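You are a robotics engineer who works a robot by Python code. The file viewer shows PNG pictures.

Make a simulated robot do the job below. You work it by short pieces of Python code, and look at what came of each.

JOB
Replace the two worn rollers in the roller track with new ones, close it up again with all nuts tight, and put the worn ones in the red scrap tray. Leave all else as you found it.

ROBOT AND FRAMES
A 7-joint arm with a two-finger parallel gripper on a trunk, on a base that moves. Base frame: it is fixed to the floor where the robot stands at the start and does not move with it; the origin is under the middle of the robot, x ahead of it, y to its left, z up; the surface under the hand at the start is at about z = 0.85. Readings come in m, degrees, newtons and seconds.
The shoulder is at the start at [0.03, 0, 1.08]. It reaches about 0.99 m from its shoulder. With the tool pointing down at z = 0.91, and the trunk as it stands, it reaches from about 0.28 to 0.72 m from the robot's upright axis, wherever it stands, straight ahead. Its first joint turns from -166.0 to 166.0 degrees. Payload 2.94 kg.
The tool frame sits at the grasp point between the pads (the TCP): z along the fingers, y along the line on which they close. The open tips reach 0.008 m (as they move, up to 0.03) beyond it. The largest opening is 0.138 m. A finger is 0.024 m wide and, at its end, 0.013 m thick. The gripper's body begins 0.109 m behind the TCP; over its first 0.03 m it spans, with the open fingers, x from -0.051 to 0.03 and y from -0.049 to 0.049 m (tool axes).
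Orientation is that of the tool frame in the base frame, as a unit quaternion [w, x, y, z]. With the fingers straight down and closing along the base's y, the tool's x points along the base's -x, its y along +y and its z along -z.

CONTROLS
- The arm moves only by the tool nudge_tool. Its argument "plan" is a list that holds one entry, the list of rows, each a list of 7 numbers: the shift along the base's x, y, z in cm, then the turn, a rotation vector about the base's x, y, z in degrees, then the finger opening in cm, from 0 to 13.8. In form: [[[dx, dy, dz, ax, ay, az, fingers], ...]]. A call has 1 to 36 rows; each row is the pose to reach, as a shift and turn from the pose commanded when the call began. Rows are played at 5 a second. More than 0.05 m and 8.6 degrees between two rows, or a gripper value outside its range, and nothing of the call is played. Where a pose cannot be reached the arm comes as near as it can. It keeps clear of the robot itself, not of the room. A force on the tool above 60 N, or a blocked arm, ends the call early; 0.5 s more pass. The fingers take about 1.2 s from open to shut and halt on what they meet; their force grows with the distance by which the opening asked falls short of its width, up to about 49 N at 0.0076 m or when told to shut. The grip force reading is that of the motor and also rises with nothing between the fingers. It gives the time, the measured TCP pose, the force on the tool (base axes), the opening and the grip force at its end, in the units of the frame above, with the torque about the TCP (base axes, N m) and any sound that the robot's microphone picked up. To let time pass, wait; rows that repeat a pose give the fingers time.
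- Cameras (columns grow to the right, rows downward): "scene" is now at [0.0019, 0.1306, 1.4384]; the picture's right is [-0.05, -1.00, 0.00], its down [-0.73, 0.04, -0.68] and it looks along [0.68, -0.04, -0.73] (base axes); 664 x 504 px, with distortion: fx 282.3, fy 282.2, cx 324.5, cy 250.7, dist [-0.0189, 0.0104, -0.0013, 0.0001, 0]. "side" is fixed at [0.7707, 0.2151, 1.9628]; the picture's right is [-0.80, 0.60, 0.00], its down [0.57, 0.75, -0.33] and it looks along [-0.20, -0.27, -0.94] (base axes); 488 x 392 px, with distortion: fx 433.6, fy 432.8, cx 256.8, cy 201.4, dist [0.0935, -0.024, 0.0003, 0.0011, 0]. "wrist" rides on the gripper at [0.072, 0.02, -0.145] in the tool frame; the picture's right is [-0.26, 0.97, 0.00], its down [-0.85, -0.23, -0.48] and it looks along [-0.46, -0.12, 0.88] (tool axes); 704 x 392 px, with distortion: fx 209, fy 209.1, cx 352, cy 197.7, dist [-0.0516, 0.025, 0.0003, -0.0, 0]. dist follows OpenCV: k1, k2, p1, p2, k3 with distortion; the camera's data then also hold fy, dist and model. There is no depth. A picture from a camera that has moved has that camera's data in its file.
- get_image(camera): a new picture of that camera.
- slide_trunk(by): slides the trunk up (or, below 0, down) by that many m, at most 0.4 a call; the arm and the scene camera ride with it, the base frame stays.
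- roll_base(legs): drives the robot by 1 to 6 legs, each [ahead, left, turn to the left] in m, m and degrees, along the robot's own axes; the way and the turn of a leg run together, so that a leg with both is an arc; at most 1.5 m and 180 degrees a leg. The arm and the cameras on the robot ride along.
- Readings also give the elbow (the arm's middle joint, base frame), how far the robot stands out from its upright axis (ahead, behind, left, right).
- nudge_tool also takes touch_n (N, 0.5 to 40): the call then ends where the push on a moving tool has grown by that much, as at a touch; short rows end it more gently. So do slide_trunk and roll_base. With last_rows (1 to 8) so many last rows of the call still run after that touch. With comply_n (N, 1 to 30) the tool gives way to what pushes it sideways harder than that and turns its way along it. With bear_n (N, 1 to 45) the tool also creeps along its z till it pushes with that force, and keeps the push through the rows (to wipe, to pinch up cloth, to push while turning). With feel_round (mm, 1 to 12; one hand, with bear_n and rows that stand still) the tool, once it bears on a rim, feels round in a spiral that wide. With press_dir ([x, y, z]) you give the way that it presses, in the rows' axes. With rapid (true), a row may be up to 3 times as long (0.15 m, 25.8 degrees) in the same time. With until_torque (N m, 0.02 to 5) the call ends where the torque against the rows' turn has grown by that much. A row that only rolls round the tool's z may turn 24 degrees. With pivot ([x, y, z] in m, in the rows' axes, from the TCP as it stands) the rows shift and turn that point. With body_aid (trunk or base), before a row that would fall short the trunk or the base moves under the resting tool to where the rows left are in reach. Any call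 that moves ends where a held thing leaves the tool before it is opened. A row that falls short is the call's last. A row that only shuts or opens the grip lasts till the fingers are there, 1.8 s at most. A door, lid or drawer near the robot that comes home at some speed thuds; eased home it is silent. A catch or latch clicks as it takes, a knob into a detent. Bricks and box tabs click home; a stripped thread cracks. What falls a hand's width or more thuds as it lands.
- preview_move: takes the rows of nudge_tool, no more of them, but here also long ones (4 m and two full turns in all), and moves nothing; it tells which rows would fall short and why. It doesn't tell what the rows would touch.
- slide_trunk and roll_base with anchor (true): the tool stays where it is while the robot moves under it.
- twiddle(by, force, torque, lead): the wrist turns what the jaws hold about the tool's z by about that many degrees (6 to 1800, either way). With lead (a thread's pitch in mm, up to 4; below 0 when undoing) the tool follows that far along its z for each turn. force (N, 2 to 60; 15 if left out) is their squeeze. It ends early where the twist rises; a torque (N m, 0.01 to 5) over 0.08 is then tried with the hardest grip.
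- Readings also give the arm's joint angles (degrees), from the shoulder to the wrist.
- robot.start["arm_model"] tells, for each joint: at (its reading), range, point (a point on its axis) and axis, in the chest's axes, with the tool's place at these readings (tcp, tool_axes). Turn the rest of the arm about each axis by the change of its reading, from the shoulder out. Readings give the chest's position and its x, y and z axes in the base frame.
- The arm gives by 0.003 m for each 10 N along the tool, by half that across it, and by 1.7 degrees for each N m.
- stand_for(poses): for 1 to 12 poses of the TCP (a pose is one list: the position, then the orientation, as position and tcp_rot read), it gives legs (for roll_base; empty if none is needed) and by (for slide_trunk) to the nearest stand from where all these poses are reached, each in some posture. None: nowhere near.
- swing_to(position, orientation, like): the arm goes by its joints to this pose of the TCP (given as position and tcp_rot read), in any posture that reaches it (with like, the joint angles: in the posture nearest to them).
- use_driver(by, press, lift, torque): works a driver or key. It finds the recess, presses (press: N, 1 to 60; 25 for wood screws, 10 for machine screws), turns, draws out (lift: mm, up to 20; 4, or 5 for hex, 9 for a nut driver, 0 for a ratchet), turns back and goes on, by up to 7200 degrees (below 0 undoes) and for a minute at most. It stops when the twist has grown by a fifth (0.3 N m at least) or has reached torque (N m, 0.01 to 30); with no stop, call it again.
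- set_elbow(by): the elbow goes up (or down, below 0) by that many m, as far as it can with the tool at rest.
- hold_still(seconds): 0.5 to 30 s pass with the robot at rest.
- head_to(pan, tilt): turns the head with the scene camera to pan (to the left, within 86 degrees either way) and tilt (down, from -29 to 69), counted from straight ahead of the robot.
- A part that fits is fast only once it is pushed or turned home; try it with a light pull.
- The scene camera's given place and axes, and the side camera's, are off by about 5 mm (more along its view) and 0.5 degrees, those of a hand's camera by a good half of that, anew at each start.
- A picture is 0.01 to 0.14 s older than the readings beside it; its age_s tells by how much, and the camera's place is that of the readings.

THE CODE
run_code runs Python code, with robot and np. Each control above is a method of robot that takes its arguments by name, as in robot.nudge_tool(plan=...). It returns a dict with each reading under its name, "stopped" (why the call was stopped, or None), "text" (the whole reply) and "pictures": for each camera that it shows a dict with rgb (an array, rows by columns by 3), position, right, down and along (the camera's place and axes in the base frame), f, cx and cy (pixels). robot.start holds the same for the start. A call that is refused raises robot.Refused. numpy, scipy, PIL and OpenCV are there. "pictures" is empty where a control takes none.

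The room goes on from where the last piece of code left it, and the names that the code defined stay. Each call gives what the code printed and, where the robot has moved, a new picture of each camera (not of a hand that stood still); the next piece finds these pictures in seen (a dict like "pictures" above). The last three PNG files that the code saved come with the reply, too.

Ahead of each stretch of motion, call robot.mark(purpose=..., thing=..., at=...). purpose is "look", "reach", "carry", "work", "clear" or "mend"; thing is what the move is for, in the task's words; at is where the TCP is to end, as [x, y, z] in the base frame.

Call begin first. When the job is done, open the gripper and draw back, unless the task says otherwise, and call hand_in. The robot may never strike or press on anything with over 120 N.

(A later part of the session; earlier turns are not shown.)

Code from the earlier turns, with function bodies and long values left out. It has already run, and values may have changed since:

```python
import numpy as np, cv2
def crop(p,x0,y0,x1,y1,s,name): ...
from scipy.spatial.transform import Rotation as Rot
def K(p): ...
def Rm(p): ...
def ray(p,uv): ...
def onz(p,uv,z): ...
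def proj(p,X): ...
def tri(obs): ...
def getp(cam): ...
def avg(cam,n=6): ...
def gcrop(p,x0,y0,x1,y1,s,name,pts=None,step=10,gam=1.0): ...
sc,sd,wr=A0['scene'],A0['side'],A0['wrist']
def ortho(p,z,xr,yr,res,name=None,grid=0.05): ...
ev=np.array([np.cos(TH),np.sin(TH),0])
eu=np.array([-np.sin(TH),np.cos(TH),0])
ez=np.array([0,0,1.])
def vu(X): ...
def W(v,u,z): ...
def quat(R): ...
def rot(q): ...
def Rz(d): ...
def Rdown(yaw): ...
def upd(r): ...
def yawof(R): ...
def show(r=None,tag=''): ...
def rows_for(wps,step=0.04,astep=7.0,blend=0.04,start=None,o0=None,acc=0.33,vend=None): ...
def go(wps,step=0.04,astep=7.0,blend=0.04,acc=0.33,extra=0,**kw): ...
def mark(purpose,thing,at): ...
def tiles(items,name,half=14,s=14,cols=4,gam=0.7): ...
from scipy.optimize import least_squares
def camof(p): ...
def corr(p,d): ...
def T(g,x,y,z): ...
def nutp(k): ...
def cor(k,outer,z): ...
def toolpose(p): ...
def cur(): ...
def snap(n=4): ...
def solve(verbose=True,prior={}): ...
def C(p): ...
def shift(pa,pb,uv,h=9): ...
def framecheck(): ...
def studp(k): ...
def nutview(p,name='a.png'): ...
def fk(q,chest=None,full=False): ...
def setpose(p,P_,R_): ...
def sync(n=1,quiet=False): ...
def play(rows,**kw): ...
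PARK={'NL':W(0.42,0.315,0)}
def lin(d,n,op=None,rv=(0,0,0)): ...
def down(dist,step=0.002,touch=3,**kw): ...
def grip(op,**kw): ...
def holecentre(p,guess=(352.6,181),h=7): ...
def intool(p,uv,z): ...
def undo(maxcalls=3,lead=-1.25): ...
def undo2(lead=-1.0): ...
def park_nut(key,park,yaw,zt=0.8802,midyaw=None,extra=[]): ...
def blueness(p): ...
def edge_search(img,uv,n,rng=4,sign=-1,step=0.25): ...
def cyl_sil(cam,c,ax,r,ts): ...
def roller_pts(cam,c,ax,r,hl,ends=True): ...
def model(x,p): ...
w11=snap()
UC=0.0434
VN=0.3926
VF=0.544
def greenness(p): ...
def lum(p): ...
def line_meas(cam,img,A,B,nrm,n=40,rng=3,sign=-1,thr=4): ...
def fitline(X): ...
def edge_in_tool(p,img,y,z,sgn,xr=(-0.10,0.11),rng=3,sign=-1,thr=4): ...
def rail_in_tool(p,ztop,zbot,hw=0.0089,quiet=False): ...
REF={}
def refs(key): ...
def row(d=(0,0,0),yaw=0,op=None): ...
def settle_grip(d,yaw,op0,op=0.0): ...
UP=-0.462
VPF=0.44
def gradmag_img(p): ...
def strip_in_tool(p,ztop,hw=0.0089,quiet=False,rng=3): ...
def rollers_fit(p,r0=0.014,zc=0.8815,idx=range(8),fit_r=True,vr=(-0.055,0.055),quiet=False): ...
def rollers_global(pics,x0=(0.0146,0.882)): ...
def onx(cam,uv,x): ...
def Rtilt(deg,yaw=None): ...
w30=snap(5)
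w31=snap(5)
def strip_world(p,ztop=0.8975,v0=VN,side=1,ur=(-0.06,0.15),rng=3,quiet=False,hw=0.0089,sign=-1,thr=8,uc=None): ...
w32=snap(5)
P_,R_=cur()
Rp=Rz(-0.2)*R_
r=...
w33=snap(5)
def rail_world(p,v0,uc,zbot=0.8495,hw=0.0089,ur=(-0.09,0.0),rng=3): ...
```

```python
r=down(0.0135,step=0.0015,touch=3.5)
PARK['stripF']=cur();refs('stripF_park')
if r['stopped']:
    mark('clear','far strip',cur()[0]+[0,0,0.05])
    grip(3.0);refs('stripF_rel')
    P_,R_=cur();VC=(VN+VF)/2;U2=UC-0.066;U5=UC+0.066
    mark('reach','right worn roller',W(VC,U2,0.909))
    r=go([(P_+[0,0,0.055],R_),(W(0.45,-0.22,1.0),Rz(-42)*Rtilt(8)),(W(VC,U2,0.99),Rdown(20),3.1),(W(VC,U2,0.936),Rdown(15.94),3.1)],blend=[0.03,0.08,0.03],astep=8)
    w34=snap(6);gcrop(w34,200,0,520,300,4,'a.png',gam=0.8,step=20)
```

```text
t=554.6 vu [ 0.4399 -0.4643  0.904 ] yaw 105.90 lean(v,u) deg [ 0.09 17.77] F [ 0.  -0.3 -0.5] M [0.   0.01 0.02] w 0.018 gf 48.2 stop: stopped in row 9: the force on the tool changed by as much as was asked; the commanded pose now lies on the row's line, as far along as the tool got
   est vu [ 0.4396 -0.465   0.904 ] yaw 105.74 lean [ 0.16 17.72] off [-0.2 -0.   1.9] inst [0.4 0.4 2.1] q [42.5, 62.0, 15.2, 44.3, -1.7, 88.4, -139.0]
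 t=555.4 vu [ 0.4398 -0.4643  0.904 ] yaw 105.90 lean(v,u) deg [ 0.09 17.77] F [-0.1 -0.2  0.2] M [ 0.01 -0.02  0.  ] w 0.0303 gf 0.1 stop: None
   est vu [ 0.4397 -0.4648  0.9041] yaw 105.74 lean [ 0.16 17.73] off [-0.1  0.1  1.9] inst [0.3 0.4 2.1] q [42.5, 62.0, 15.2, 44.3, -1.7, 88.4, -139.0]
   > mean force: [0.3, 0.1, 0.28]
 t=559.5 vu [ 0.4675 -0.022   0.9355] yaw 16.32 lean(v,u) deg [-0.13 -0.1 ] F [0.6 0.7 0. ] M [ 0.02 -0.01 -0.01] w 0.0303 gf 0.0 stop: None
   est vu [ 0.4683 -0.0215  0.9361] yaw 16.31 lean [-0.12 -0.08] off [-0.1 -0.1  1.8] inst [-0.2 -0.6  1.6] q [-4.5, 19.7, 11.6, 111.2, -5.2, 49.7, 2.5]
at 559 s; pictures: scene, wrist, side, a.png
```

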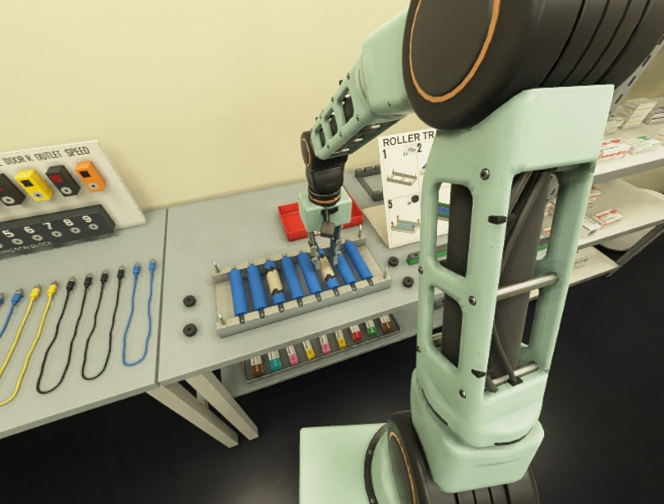

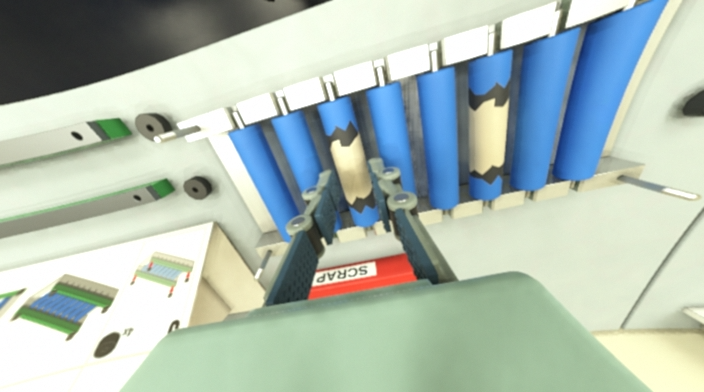

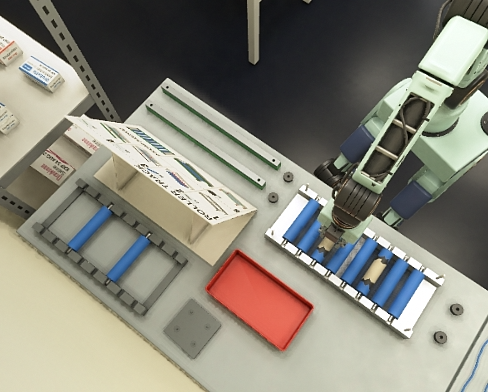

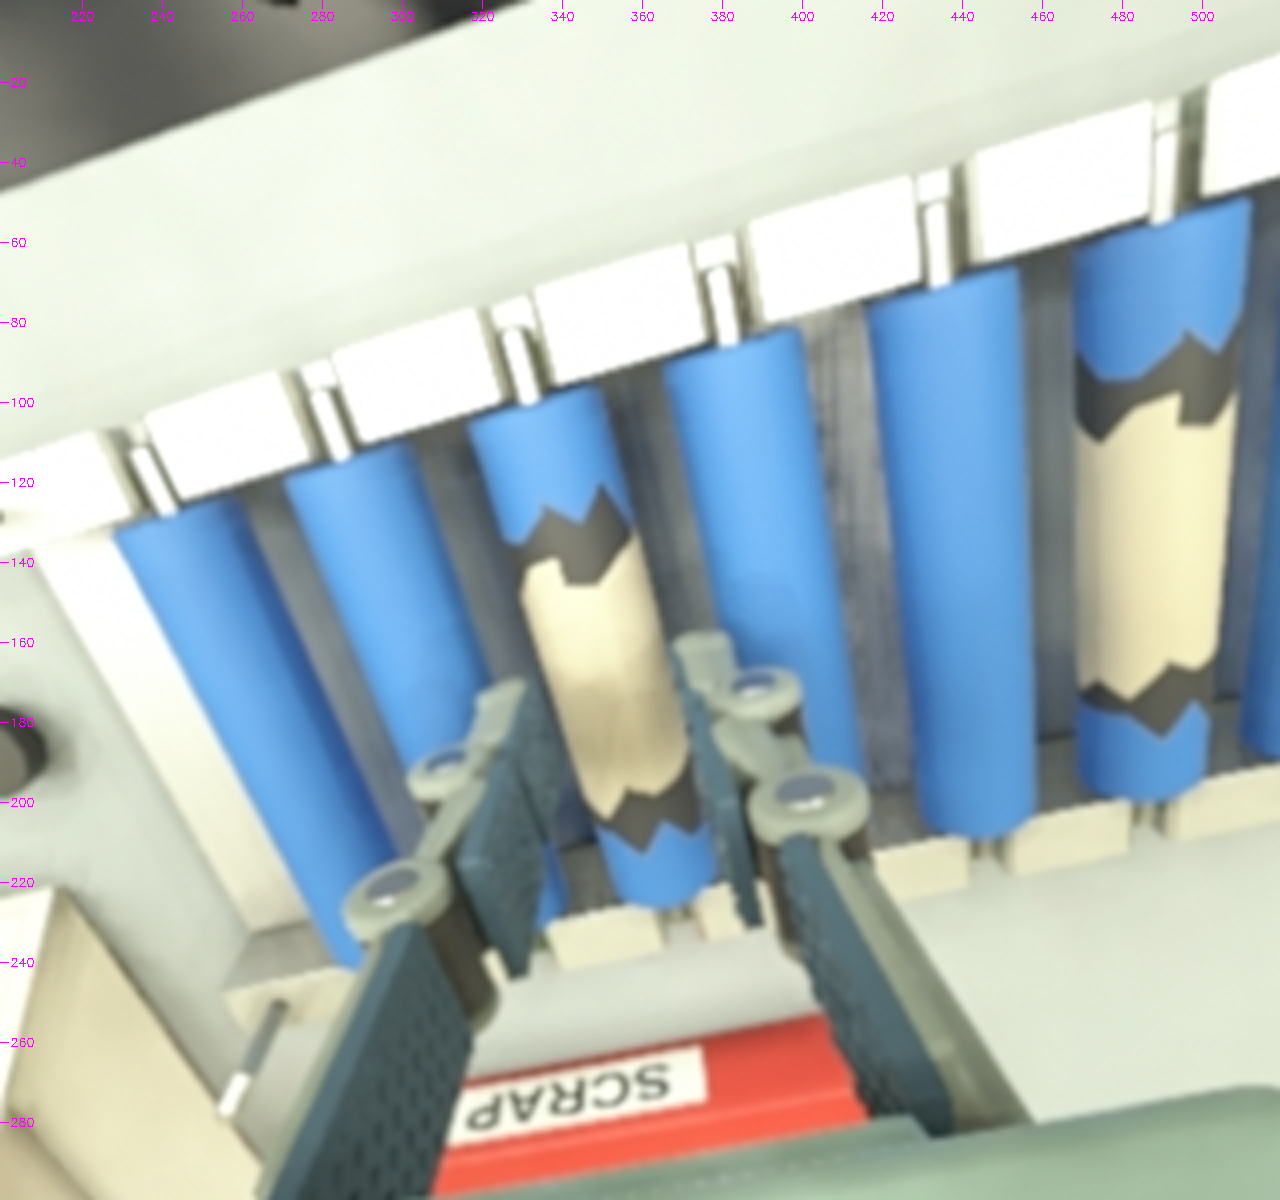

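```python
def roller_fit(p,c0,yaw0=16.0,r0=0.0148,vr=(-0.055,0.055),fit_r=True,img=None,rngs=(3,1.5),thr=10,n=30,quiet=True):
    cam=C(p);col=p['rgb'].astype(float)
    if img is None: img=np.abs(col[...,2]-col[...,0])+0.5*lum(p)
    x=np.array([0.,0.,r0])
    def f(x):
        a=np.radians(yaw0)+x[1];ax=np.array([np.cos(a),np.sin(a),0]);return cyl_sil(cam,c0+x[0]*np.cross(ez,ax),ax,x[2],np.linspace(*vr,n))
    for rng in rngs:
        X,Nn=f(x);uv=proj(cam,X);nn=proj(cam,X+1e-4*Nn)-uv;nn/=np.linalg.norm(nn,axis=1)[:,None]
        ok=(uv[:,0]>5)&(uv[:,0]<699)&(uv[:,1]>5)&(uv[:,1]<387)
        s,b,k=edge_search(img,uv,nn,rng);ok&=k&(b>thr)
        m=uv+s[:,None]*nn
        sol=least_squares(lambda x:np.r_[((proj(cam,f(x)[0])-m)*nn).sum(1)[ok],(x[2]-r0)/(2e-3 if fit_r else 1e-5),x[1]/0.05],x,x_scale=1e-3,loss='cauchy',f_scale=0.3);x=sol.x
    if not quiet: print('  du %.2f mm yaw %.2f r %.2f n %d/%d res %.2f'%(x[0]*1e3,yaw0+np.degrees(x[1]),x[2]*1e3,ok[:n].sum(),ok[n:].sum(),np.median(np.abs(sol.fun))))
    return x
for zc in (0.882,0.884):
    print(zc)
    for i in range(8): roller_fit(w34,W(VC,UC+(i-3.5)*0.044,zc),quiet=False)
P_,R_=cur();print('tip centre',vu(P_+R_.apply([0,0,0.029])))
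```

```text
0.882
  du -0.94 mm yaw 16.04 r 14.33 n 19/23 res 0.16
  du -0.38 mm yaw 15.91 r 14.68 n 16/21 res 0.10
  du -0.38 mm yaw 15.67 r 15.11 n 24/26 res 0.20
  du -0.15 mm yaw 15.99 r 14.76 n 29/17 res 0.10
  du 0.31 mm yaw 16.01 r 14.72 n 30/30 res 0.18
  du 0.31 mm yaw 15.89 r 14.98 n 23/23 res 0.18
  du 0.72 mm yaw 16.27 r 14.53 n 30/25 res 0.14
  du 1.31 mm yaw 16.31 r 14.26 n 29/30 res 0.14
0.884
  du 0.09 mm yaw 16.02 r 14.19 n 19/21 res 0.11
  du 0.38 mm yaw 16.06 r 14.59 n 17/20 res 0.14
  du -0.20 mm yaw 15.67 r 14.96 n 24/25 res 0.20
  du -0.31 mm yaw 16.09 r 14.55 n 29/17 res 0.13
  du -0.35 mm yaw 16.02 r 14.57 n 30/30 res 0.15
  du -0.83 mm yaw 15.92 r 14.85 n 22/24 res 0.15
  du -0.95 mm yaw 16.18 r 14.45 n 30/22 res 0.10
  du -0.70 mm yaw 16.29 r 14.18 n 30/30 res 0.22
tip centre [ 0.46820236 -0.02157738  0.90714897]
at 559 s; pictures: none, as the robot has not moved
```

```python
ZC=0.8833
P_,R_=cur()
r=go([(P_+W(0,-0.0008,-0.006),Rz(-0.25)*R_,3.1),(P_+W(0,-0.0008,0.9085-P_[2]),)],step=0.004,blend=0.002,touch_n=6)
w35=snap(5);roller_fit(w35,W(VC,U2,ZC),quiet=False);P_,R_=cur();print('tip centre',vu(P_+R_.apply([0,0,0.029])))
gcrop(w35,270,80,440,260,6,'a.png',gam=0.8)
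```

```text
t=561.6 vu [ 0.4674 -0.023   0.9076] yaw 15.74 lean(v,u) deg [-0.02 -0.11] F [ 0.3  0.7 -0.6] M [-0.02 -0.    0.01] w 0.0303 gf 0.1 stop: None
   est vu [ 0.4688 -0.0231  0.9088] yaw 15.76 lean [-0.07 -0.14] off [-0.3 -0.   1.6] inst [-0.8  0.1  0.9] q [-4.9, 22.4, 11.0, 112.5, -6.0, 45.7, 3.5]
  du -0.91 mm yaw 15.71 r 15.00 n 26/27 res 0.22
tip centre [ 0.46881508 -0.02313369  0.87978749]
at 562 s; pictures: scene, wrist, side, a.png
```

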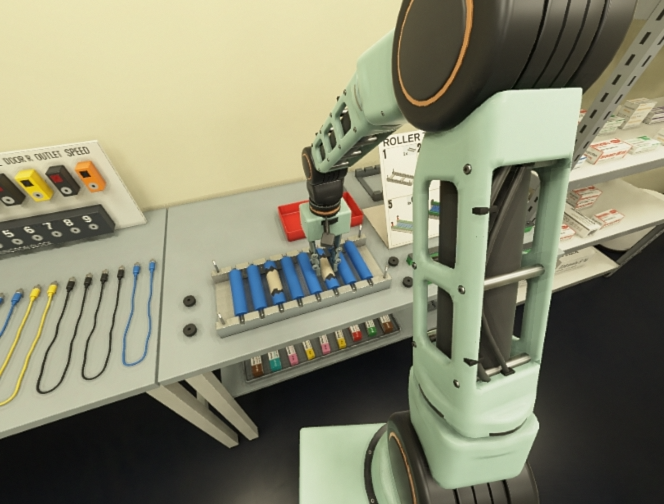

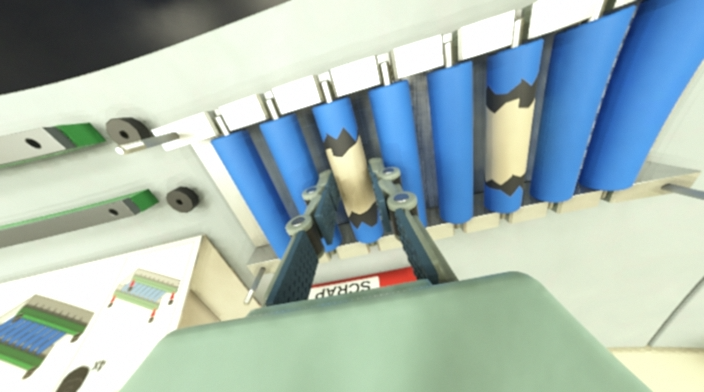

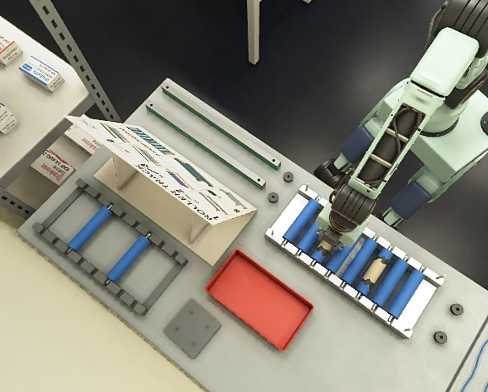

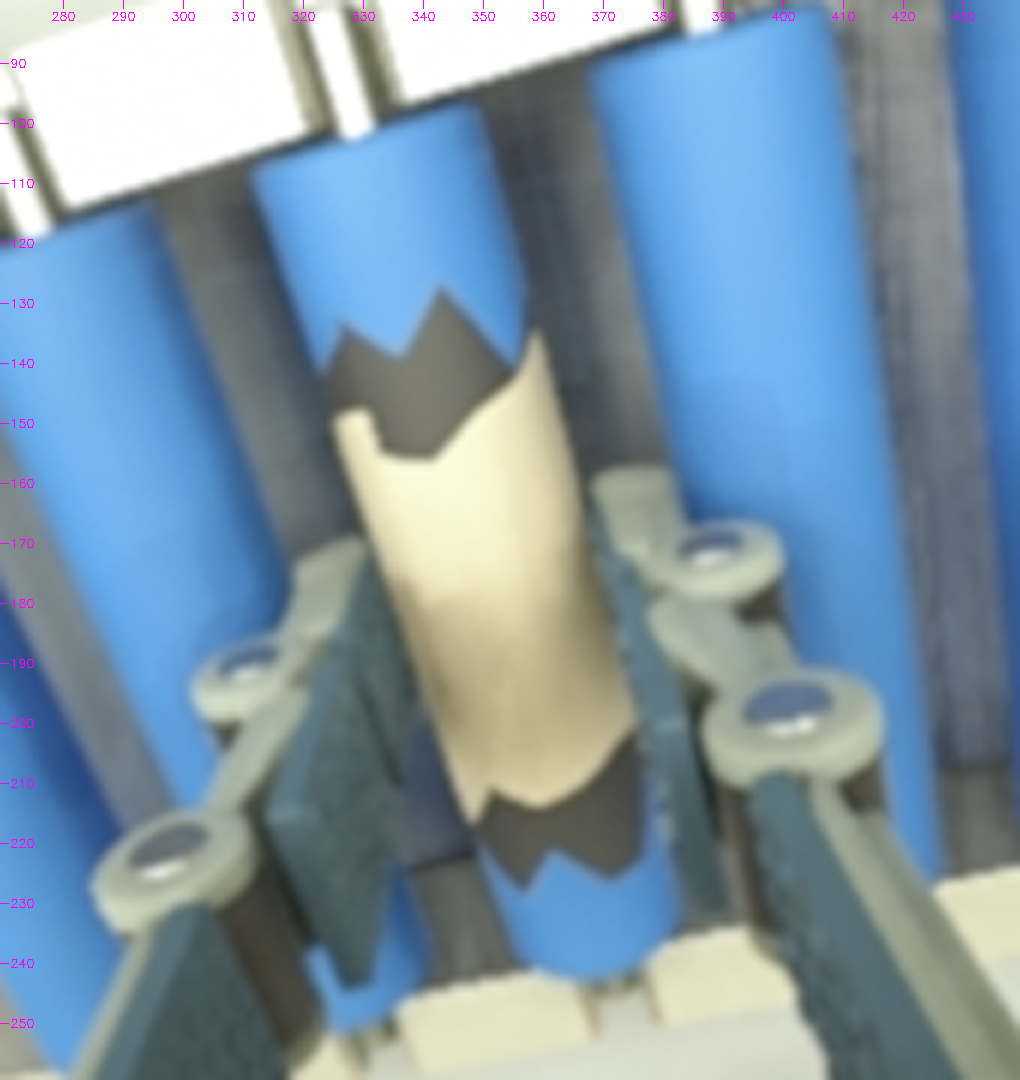

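```python
r=down(0.002,step=0.001,touch=4)
r=play([row(op=0.0)]*2)
refs('worn2_grip')
mark('carry','right worn roller',W(0.714,-0.083,0.892))
r=go([(cur()[0]+[0,0,0.04],)],step=0.008,touch_n=12)
refs('worn2_hover')
gcrop(REF['worn2_hover']['wrist'],200,0,520,300,4,'a.png',gam=0.8,step=20)
for p,l in [(w30,[(166,212),(268,187.5),(281,171)]),(w11,[(563,2),(666,77),(473,258),(413,187)])]:
    print([vu(onz(C(p),uv,0.8895)).round(3) for uv in l],[vu(onz(C(p),uv,0.85)).round(3) for uv in l])
print([vu(onz(C(sd),uv,0.8895)).round(3) for uv in [(204.5,288),(236.5,248),(313,306.5),(282,350.5)]])
```

```text
t=562.3 vu [ 0.4677 -0.0241  0.9056] yaw 15.74 lean(v,u) deg [-0.02 -0.11] F [-1.  -0.1 -0.1] M [-0.01  0.   -0.01] w 0.0303 gf 0.0 stop: None
   est vu [ 0.4683 -0.0228  0.9063] yaw 15.76 lean [-0.08 -0.08] off [-0.4 -0.1  1.5] inst [-0.7 -0.4  1.4] q [-4.9, 22.6, 11.0, 112.7, -6.0, 45.3, 3.5]
 t=563.4 vu [ 0.4673 -0.0242  0.9056] yaw 15.74 lean(v,u) deg [-0.02 -0.11] F [ 0.5 -0.5 -0.7] M [-0.03 -0.02  0.03] w 0.0294 gf 49.1 stop: None
   est vu [ 0.4681 -0.0229  0.9063] yaw 15.71 lean [-0.07 -0.08] off [-0.5 -0.2  1.5] inst [-1.  -0.4  1.4] q [-4.9, 22.6, 11.0, 112.7, -6.0, 45.3, 3.6]
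   > mean force: [0.03, -0.13, -0.09]
 t=565.8 vu [ 0.4675 -0.0213  0.9445] yaw 15.74 lean(v,u) deg [-0.02 -0.11] F [-0.1  0.  -0.8] M [0.   0.01 0.  ] w 0.0294 gf 48.8 stop: None
   est vu [ 0.4682 -0.0218  0.9454] yaw 15.74 lean [-0.06 -0.09] off [-0.7  0.   1.4] inst [-1.1  0.8  0.9] q [-4.5, 18.8, 11.5, 110.6, -4.8, 51.1, 2.7]
[array([0.751, 0.034, 0.89 ]), array([0.629, 0.037, 0.89 ]), array([0.609, 0.024, 0.89 ])] [array([0.799, 0.048, 0.85 ]), array([0.651, 0.051, 0.85 ]), array([0.627, 0.035, 0.85 ])]
[array([0.632, 0.036, 0.89 ]), array([0.751, 0.035, 0.89 ]), array([ 0.75 , -0.199,  0.89 ]), array([ 0.614, -0.142,  0.89 ])] [array([0.655, 0.059, 0.85 ]), array([0.797, 0.057, 0.85 ]), array([ 0.796, -0.221,  0.85 ]), array([ 0.634, -0.154,  0.85 ])]
[array([ 0.751, -0.198,  0.89 ]), array([ 0.626, -0.196,  0.89 ]), array([0.629, 0.038, 0.89 ]), array([0.754, 0.036, 0.89 ])]
at 566 s; pictures: scene, wrist, side, a.png
```

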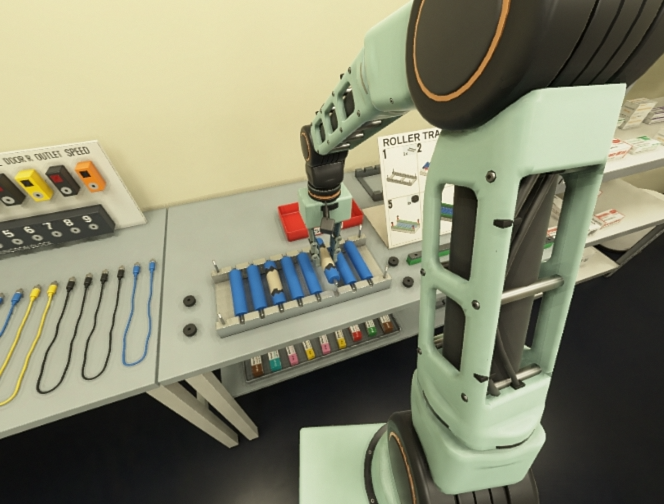

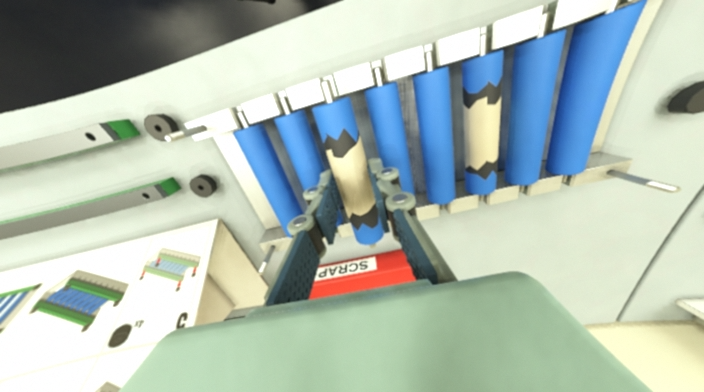

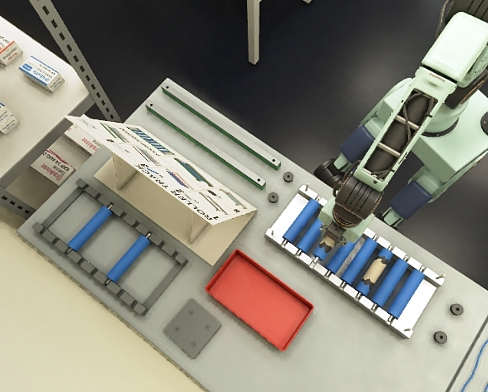

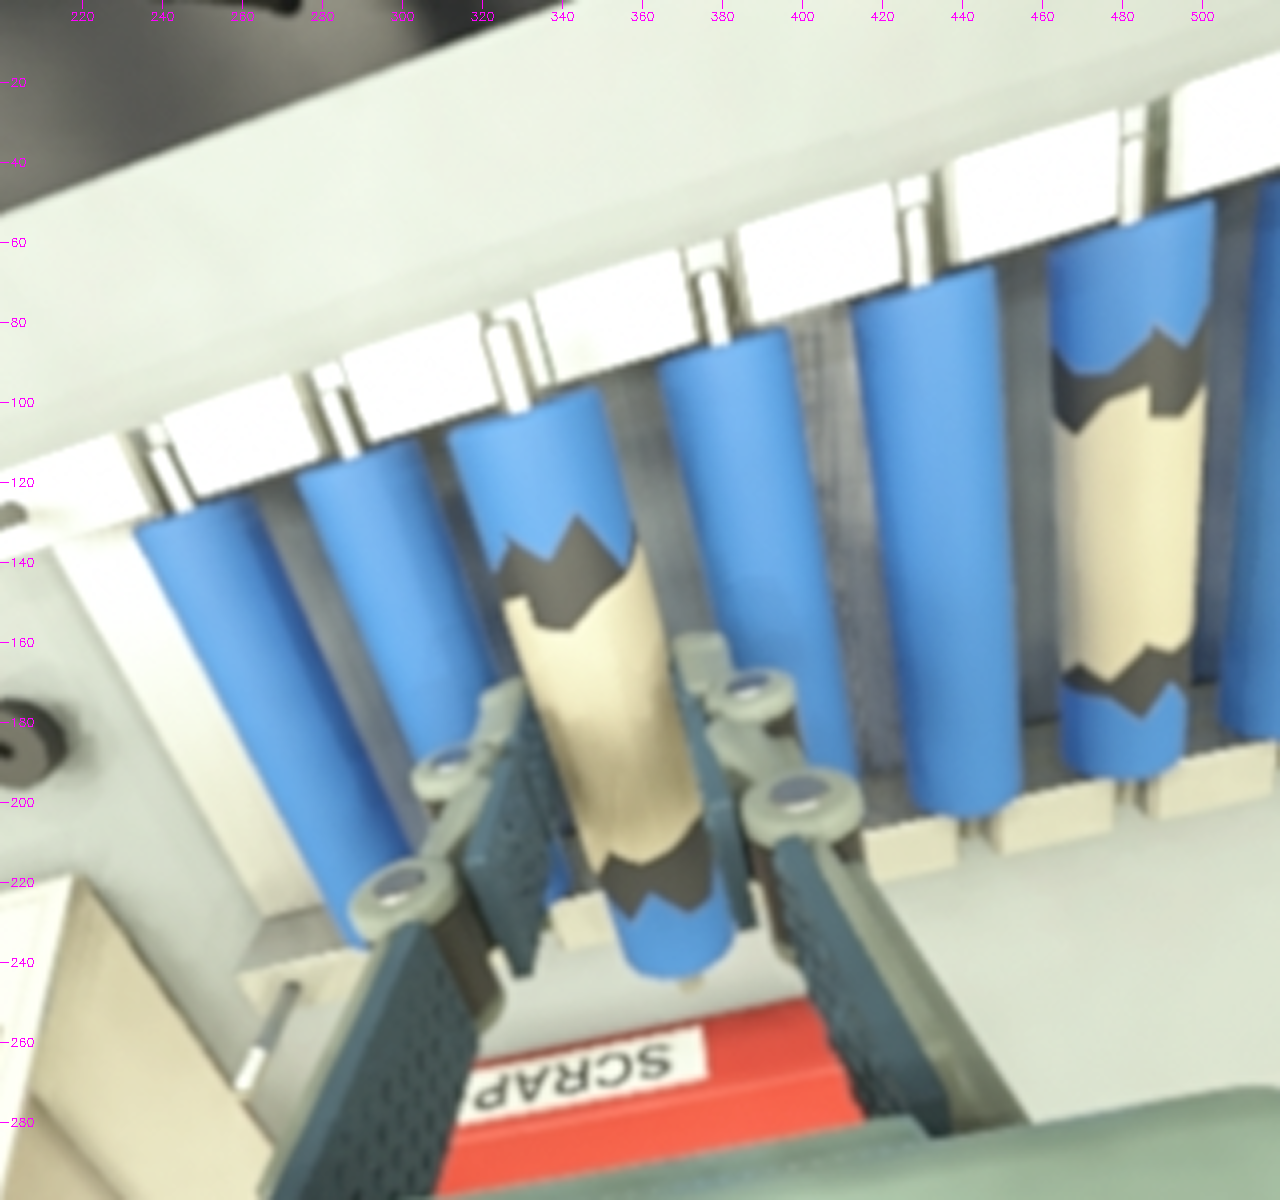

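```python
def Rout(deg,yaw): return Rot.from_rotvec(-eu*np.radians(deg))*Rdown(yaw)
P_,R_=cur()
wps=[(W(VC,U2,0.988),Rdown(10)),(W(0.60,-0.06,0.992),Rout(2,-35)),(W(0.708,-0.081,0.975),Rout(5,-72)),(W(0.708,-0.081,0.90),Rout(5,-74))]
rows=rows_for(wps,astep=8,blend=[0.03,0.06,0.035]);pv=robot.preview_move(plan=[rows]);print(pv['text'][:300])
if 'every row' in pv['text']:
    play(rows)
    w36=snap();gcrop(w36,150,0,560,320,3,'a.png',gam=0.8,step=20)
    r=down(0.014,touch=3)
```

```text
every row is in reach
 t=569.6 vu [ 0.7079 -0.0814  0.899 ] yaw -73.89 lean(v,u) deg [ 5.04 -0.21] F [-0.6 -0.2 -0.8] M [-0.03 -0.01 -0.01] w 0.0294 gf 48.6 stop: None
   est vu [ 0.7089 -0.0815  0.9004] yaw -73.85 lean [ 5.04 -0.23] off [-0.8  0.1  1.2] inst [-1.3  0.4  0.8] q [-12.6, 56.3, -6.5, 52.8, 6.3, 66.1, 80.7]
 t=571.5 vu [ 0.7085 -0.0821  0.8916] yaw -73.81 lean(v,u) deg [4.99 0.04] F [-0.7  0.6  0.7] M [ 0.11  0.01 -0.02] w 0.0294 gf 48.5 stop: stopped in row 7: the force on the tool changed by as much as was asked; the commanded pose now lies on the row's line, as far along as the tool got
   est vu [ 0.7083 -0.0816  0.8919] yaw -73.79 lean [ 4.98 -0.01] off [-0.6 -0.   1.4] inst [ 0.2 -0.5  1.9] q [-12.5, 56.7, -6.4, 53.5, 6.5, 65.1, 80.5]
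at 571 s; pictures: scene, wrist, side, a.png
```

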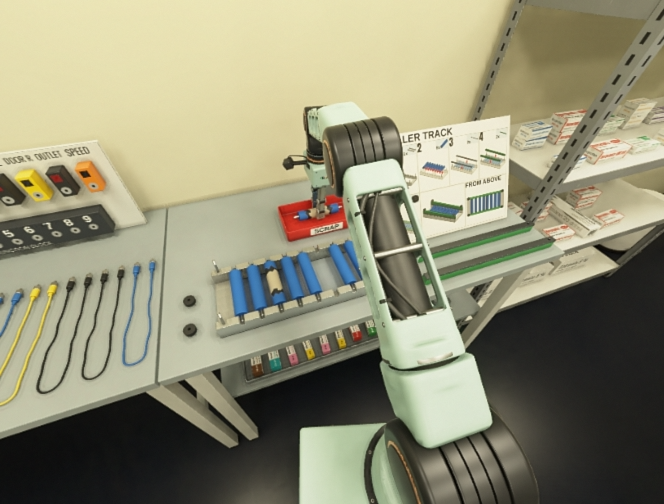

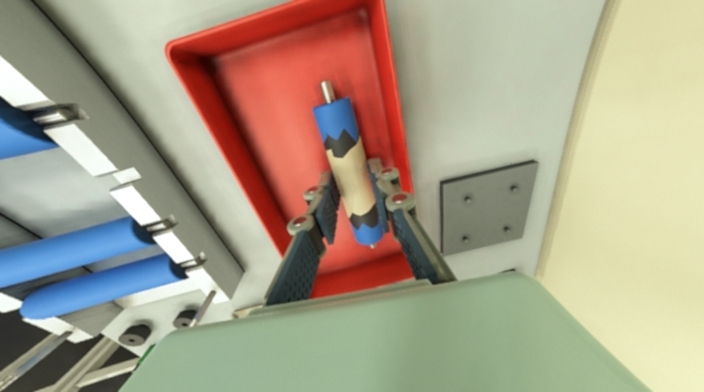

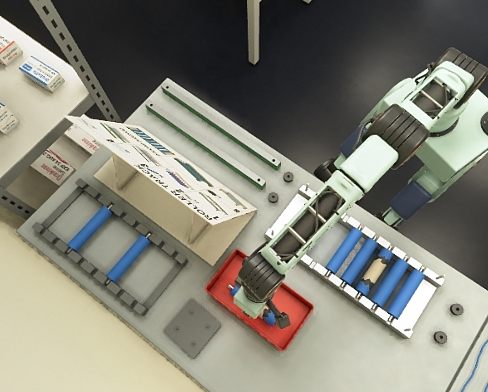

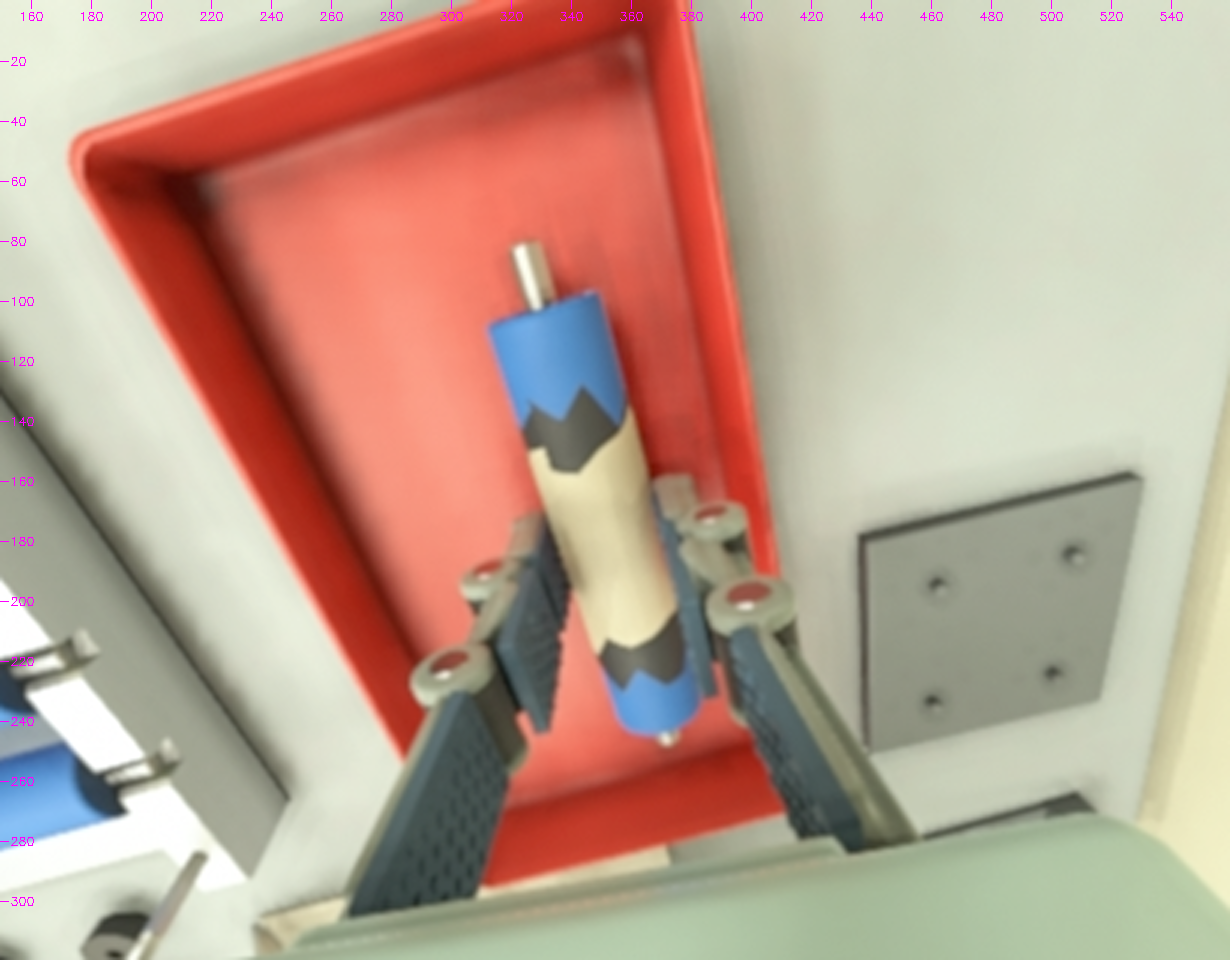

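```python
mark('clear','right worn roller',cur()[0]+[0,0,0.06])
grip(3.5)
P_,R_=cur()
mark('reach','left worn roller',W(VC,U5,0.9065))
r=go([(P_+W(-0.005,0,0.085),R_,3.5),(W(0.59,0.02,0.995),Rout(2,-30),3.05),(W(VC,U5,0.985),Rdown(13),3.05),(W(VC,U5,0.934),Rdown(15.94),3.05)],blend=[0.03,0.08,0.03],astep=8)
w37=snap(6)
for i in (4,5,6): roller_fit(w37,W(VC,UC+(i-3.5)*0.044,ZC),quiet=False)
P_,R_=cur();print('tip centre',vu(P_+R_.apply([0,0,0.029])),U5)
gcrop(w37,200,0,520,300,4,'a.png',gam=0.8,step=20)
```

```text
t=572.0 vu [ 0.7084 -0.0821  0.8916] yaw -73.81 lean(v,u) deg [4.99 0.04] F [ 0.  -0.3 -0.1] M [-0.01  0.01 -0.03] w 0.035 gf 0.0 stop: None
   est vu [ 0.708  -0.0817  0.8915] yaw -73.79 lean [4.93 0.  ] off [-0.2 -0.2  1.7] inst [ 0.8 -0.6  2.5] q [-12.5, 56.7, -6.4, 53.6, 6.5, 65.1, 80.5]
   > mean force: [0.08, -0.22, 0.26]
 t=576.0 vu [0.467  0.1098 0.9331] yaw 15.63 lean(v,u) deg [0.49 0.16] F [-0.2 -0.4  0. ] M [0.   0.   0.02] w 0.0313 gf 0.1 stop: None
   est vu [0.4685 0.1095 0.9335] yaw 15.58 lean [0.36 0.17] off [-0.3  0.1  1.7] inst [-0.5  0.7  1.6] q [-20.4, 21.8, 12.7, 108.6, -6.0, 49.9, 20.5]
  du -1.11 mm yaw 15.80 r 14.17 n 16/19 res 0.15
  du -1.17 mm yaw 15.82 r 14.88 n 23/25 res 0.13
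  du -1.46 mm yaw 16.14 r 14.76 n 30/16 res 0.10
tip centre [0.46865359 0.10959459 0.90446119] 0.1094
at 576 s; pictures: scene, wrist, side, a.png
```

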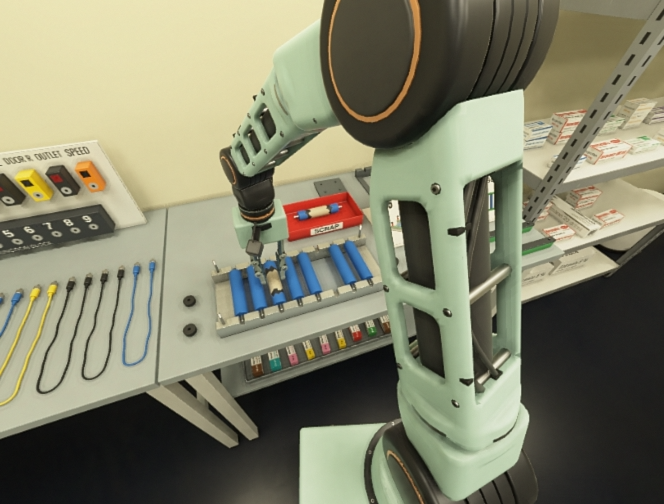

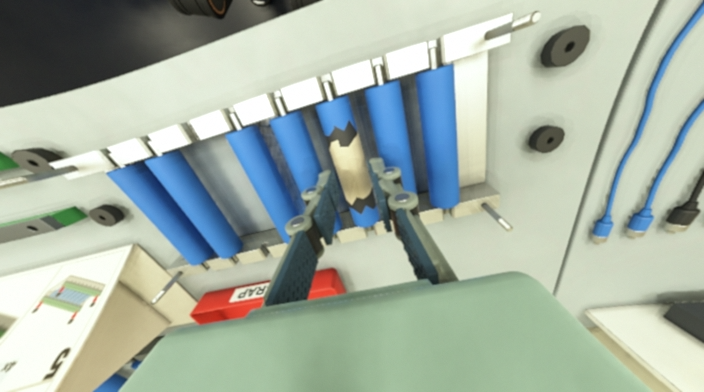

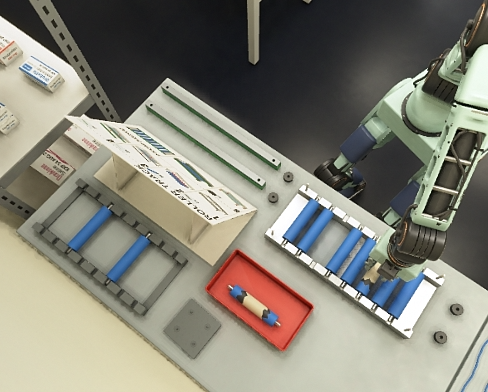

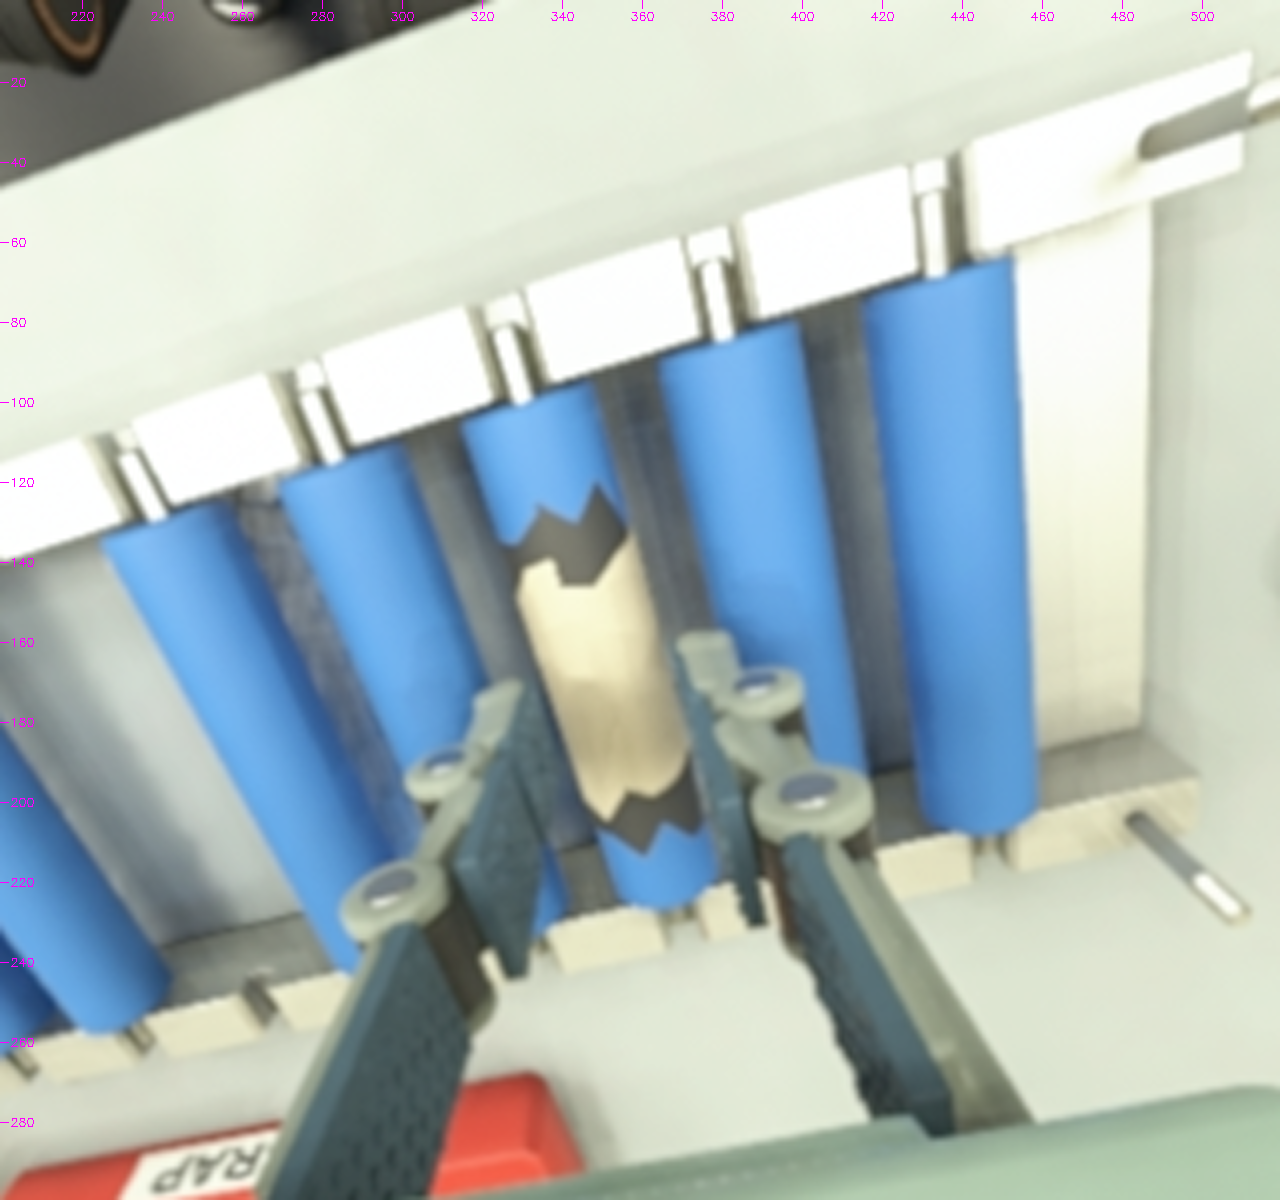

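```python
P_,R_=cur()
r=go([(P_+W(0,-0.0008,-0.005),Rz(0.2)*R_),(P_+W(0,-0.0008,0.9067-P_[2]),)],step=0.004,blend=0.002,touch_n=6)
if cur()[0][2]<0.909:
    r=play([row(op=0.0)]*2)
    refs('worn5_grip')
    mark('carry','left worn roller',W(0.668,-0.081,0.892))
    r=go([(cur()[0]+[0,0,0.04],)],step=0.008,touch_n=12)
    refs('worn5_hover')
s_=avg('side',5);gcrop(s_,195,240,320,360,8,'a.png')
print([vu(onz(C(s_),uv,0.868)).round(3) for uv in [(229,286),(280,324.5)]])
```

```text
t=578.2 vu [0.4685 0.1072 0.9061] yaw 15.98 lean(v,u) deg [0.49 0.16] F [-0.2 -0.1 -0.2] M [ 0.   -0.02 -0.02] w 0.0313 gf 0.1 stop: None
   est vu [0.4689 0.108  0.9082] yaw 15.97 lean [0.45 0.21] off [-0.4 -0.1  1.4] inst [-0.9 -0.6  0.7] q [-20.6, 24.1, 12.3, 110.0, -6.8, 46.1, 20.6]
 t=579.2 vu [0.4684 0.1075 0.906 ] yaw 15.98 lean(v,u) deg [0.49 0.16] F [ 0.7  0.9 -0.3] M [ 0.01 -0.04 -0.01] w 0.0291 gf 48.7 stop: None
   est vu [0.468  0.1078 0.9077] yaw 15.97 lean [0.41 0.19] off [-0.4 -0.1  1.3] inst [-0.1 -0.2  1.1] q [-20.6, 24.1, 12.3, 110.1, -6.8, 46.1, 20.6]
   > mean force: [-0.44, 0.13, 0.09]
 t=581.7 vu [0.4673 0.1094 0.9478] yaw 15.98 lean(v,u) deg [0.49 0.16] F [-0.1 -0.9 -0.9] M [-0.02 -0.03 -0.02] w 0.0291 gf 49.0 stop: None
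   est vu [0.4681 0.1084 0.9479] yaw 15.94 lean [0.46 0.22] off [-0.3  0.3  1.3] inst [-0.3  1.6  1.2] q [-20.0, 20.3, 12.9, 108.0, -5.5, 51.8, 19.6]
[array([ 0.71 , -0.156,  0.868]), array([ 0.708, -0.001,  0.868])]
at 582 s; pictures: scene, wrist, side, a.png
```

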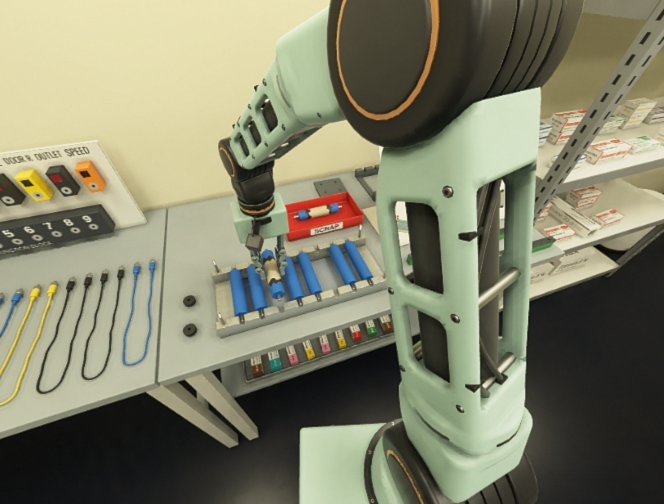

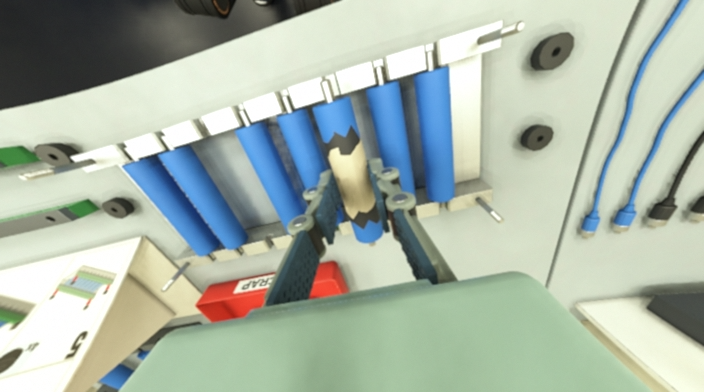

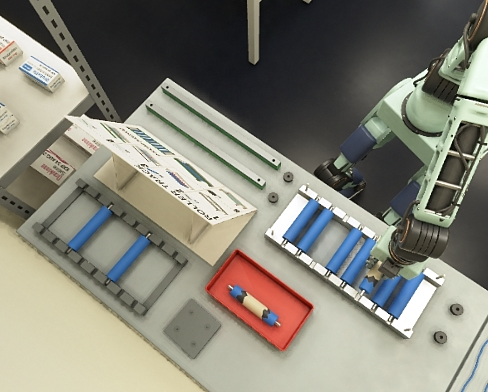

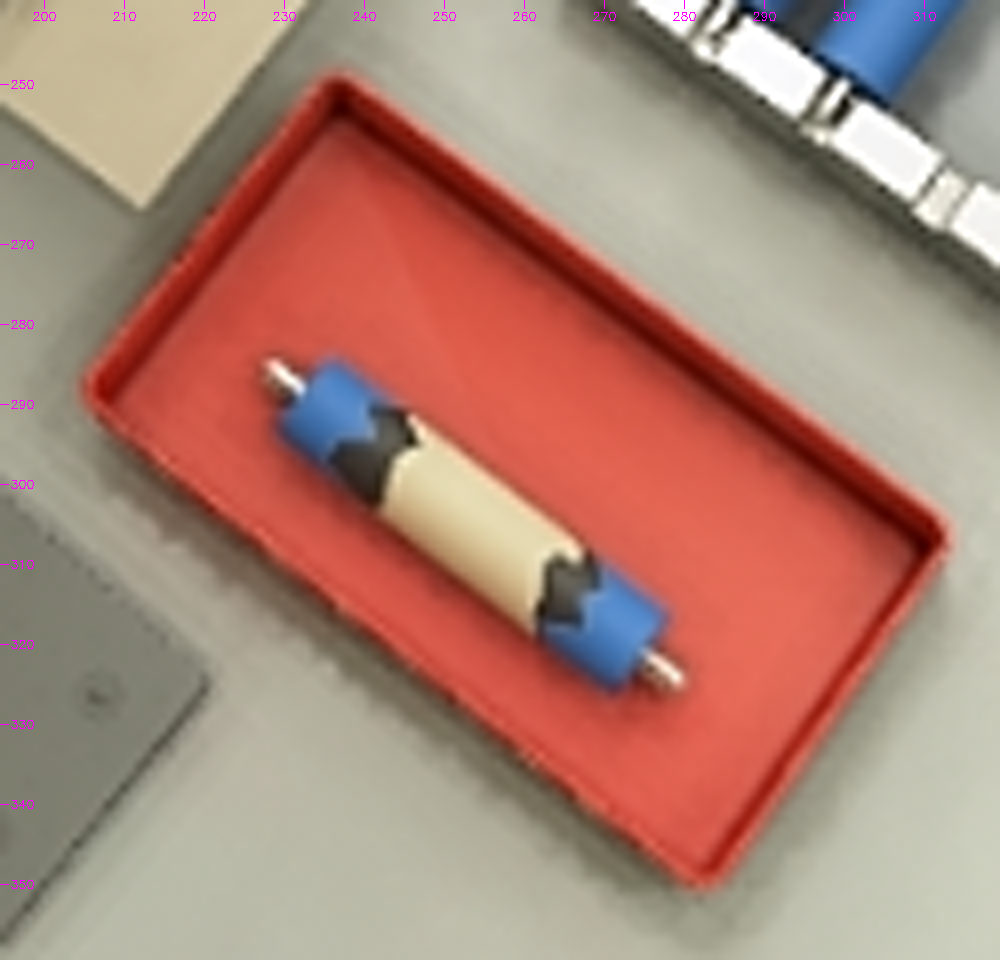

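```python
wps=[(W(VC,U5,0.99),Rdown(10)),(W(0.58,0.0,0.995),Rout(-1,-35)),(W(0.668,-0.08,0.975),Rout(-3,-72)),(W(0.668,-0.08,0.925),Rout(-3,-74))]
rows=rows_for(wps,astep=8,blend=[0.03,0.06,0.025]);pv=robot.preview_move(plan=[rows]);print(pv['text'][:300])
if 'every row' in pv['text']:
    play(rows)
    w38=snap();gcrop(w38,150,0,560,320,3,'a.png',gam=0.8,step=20,pts=[proj(C(w38),W(v,u,0.8885)) for v in(0.628,0.752) for u in np.linspace(-0.199,0.037,9)])
    roller_fit(w38,W(0.7095,-0.079,0.868),yaw0=106,img=(w38['rgb'][...,2].astype(float)+w38['rgb'][...,1]),quiet=False)
```

```text
every row is in reach
 t=585.2 vu [ 0.6684 -0.0789  0.9234] yaw -74.07 lean(v,u) deg [-3.37  0.48] F [-0.4  0.  -1.2] M [-0.01  0.03 -0.04] w 0.0291 gf 49.0 stop: None
   est vu [ 0.6689 -0.0796  0.9245] yaw -74.09 lean [-3.35  0.42] off [-0.4  0.3  1.3] inst [-0.6  0.2  1.4] q [-13.0, 55.0, -7.9, 51.3, 6.6, 77.4, 80.7]
  du -1.87 mm yaw 106.26 r 15.19 n 16/27 res 0.11
at 585 s; pictures: scene, wrist, side, a.png
```

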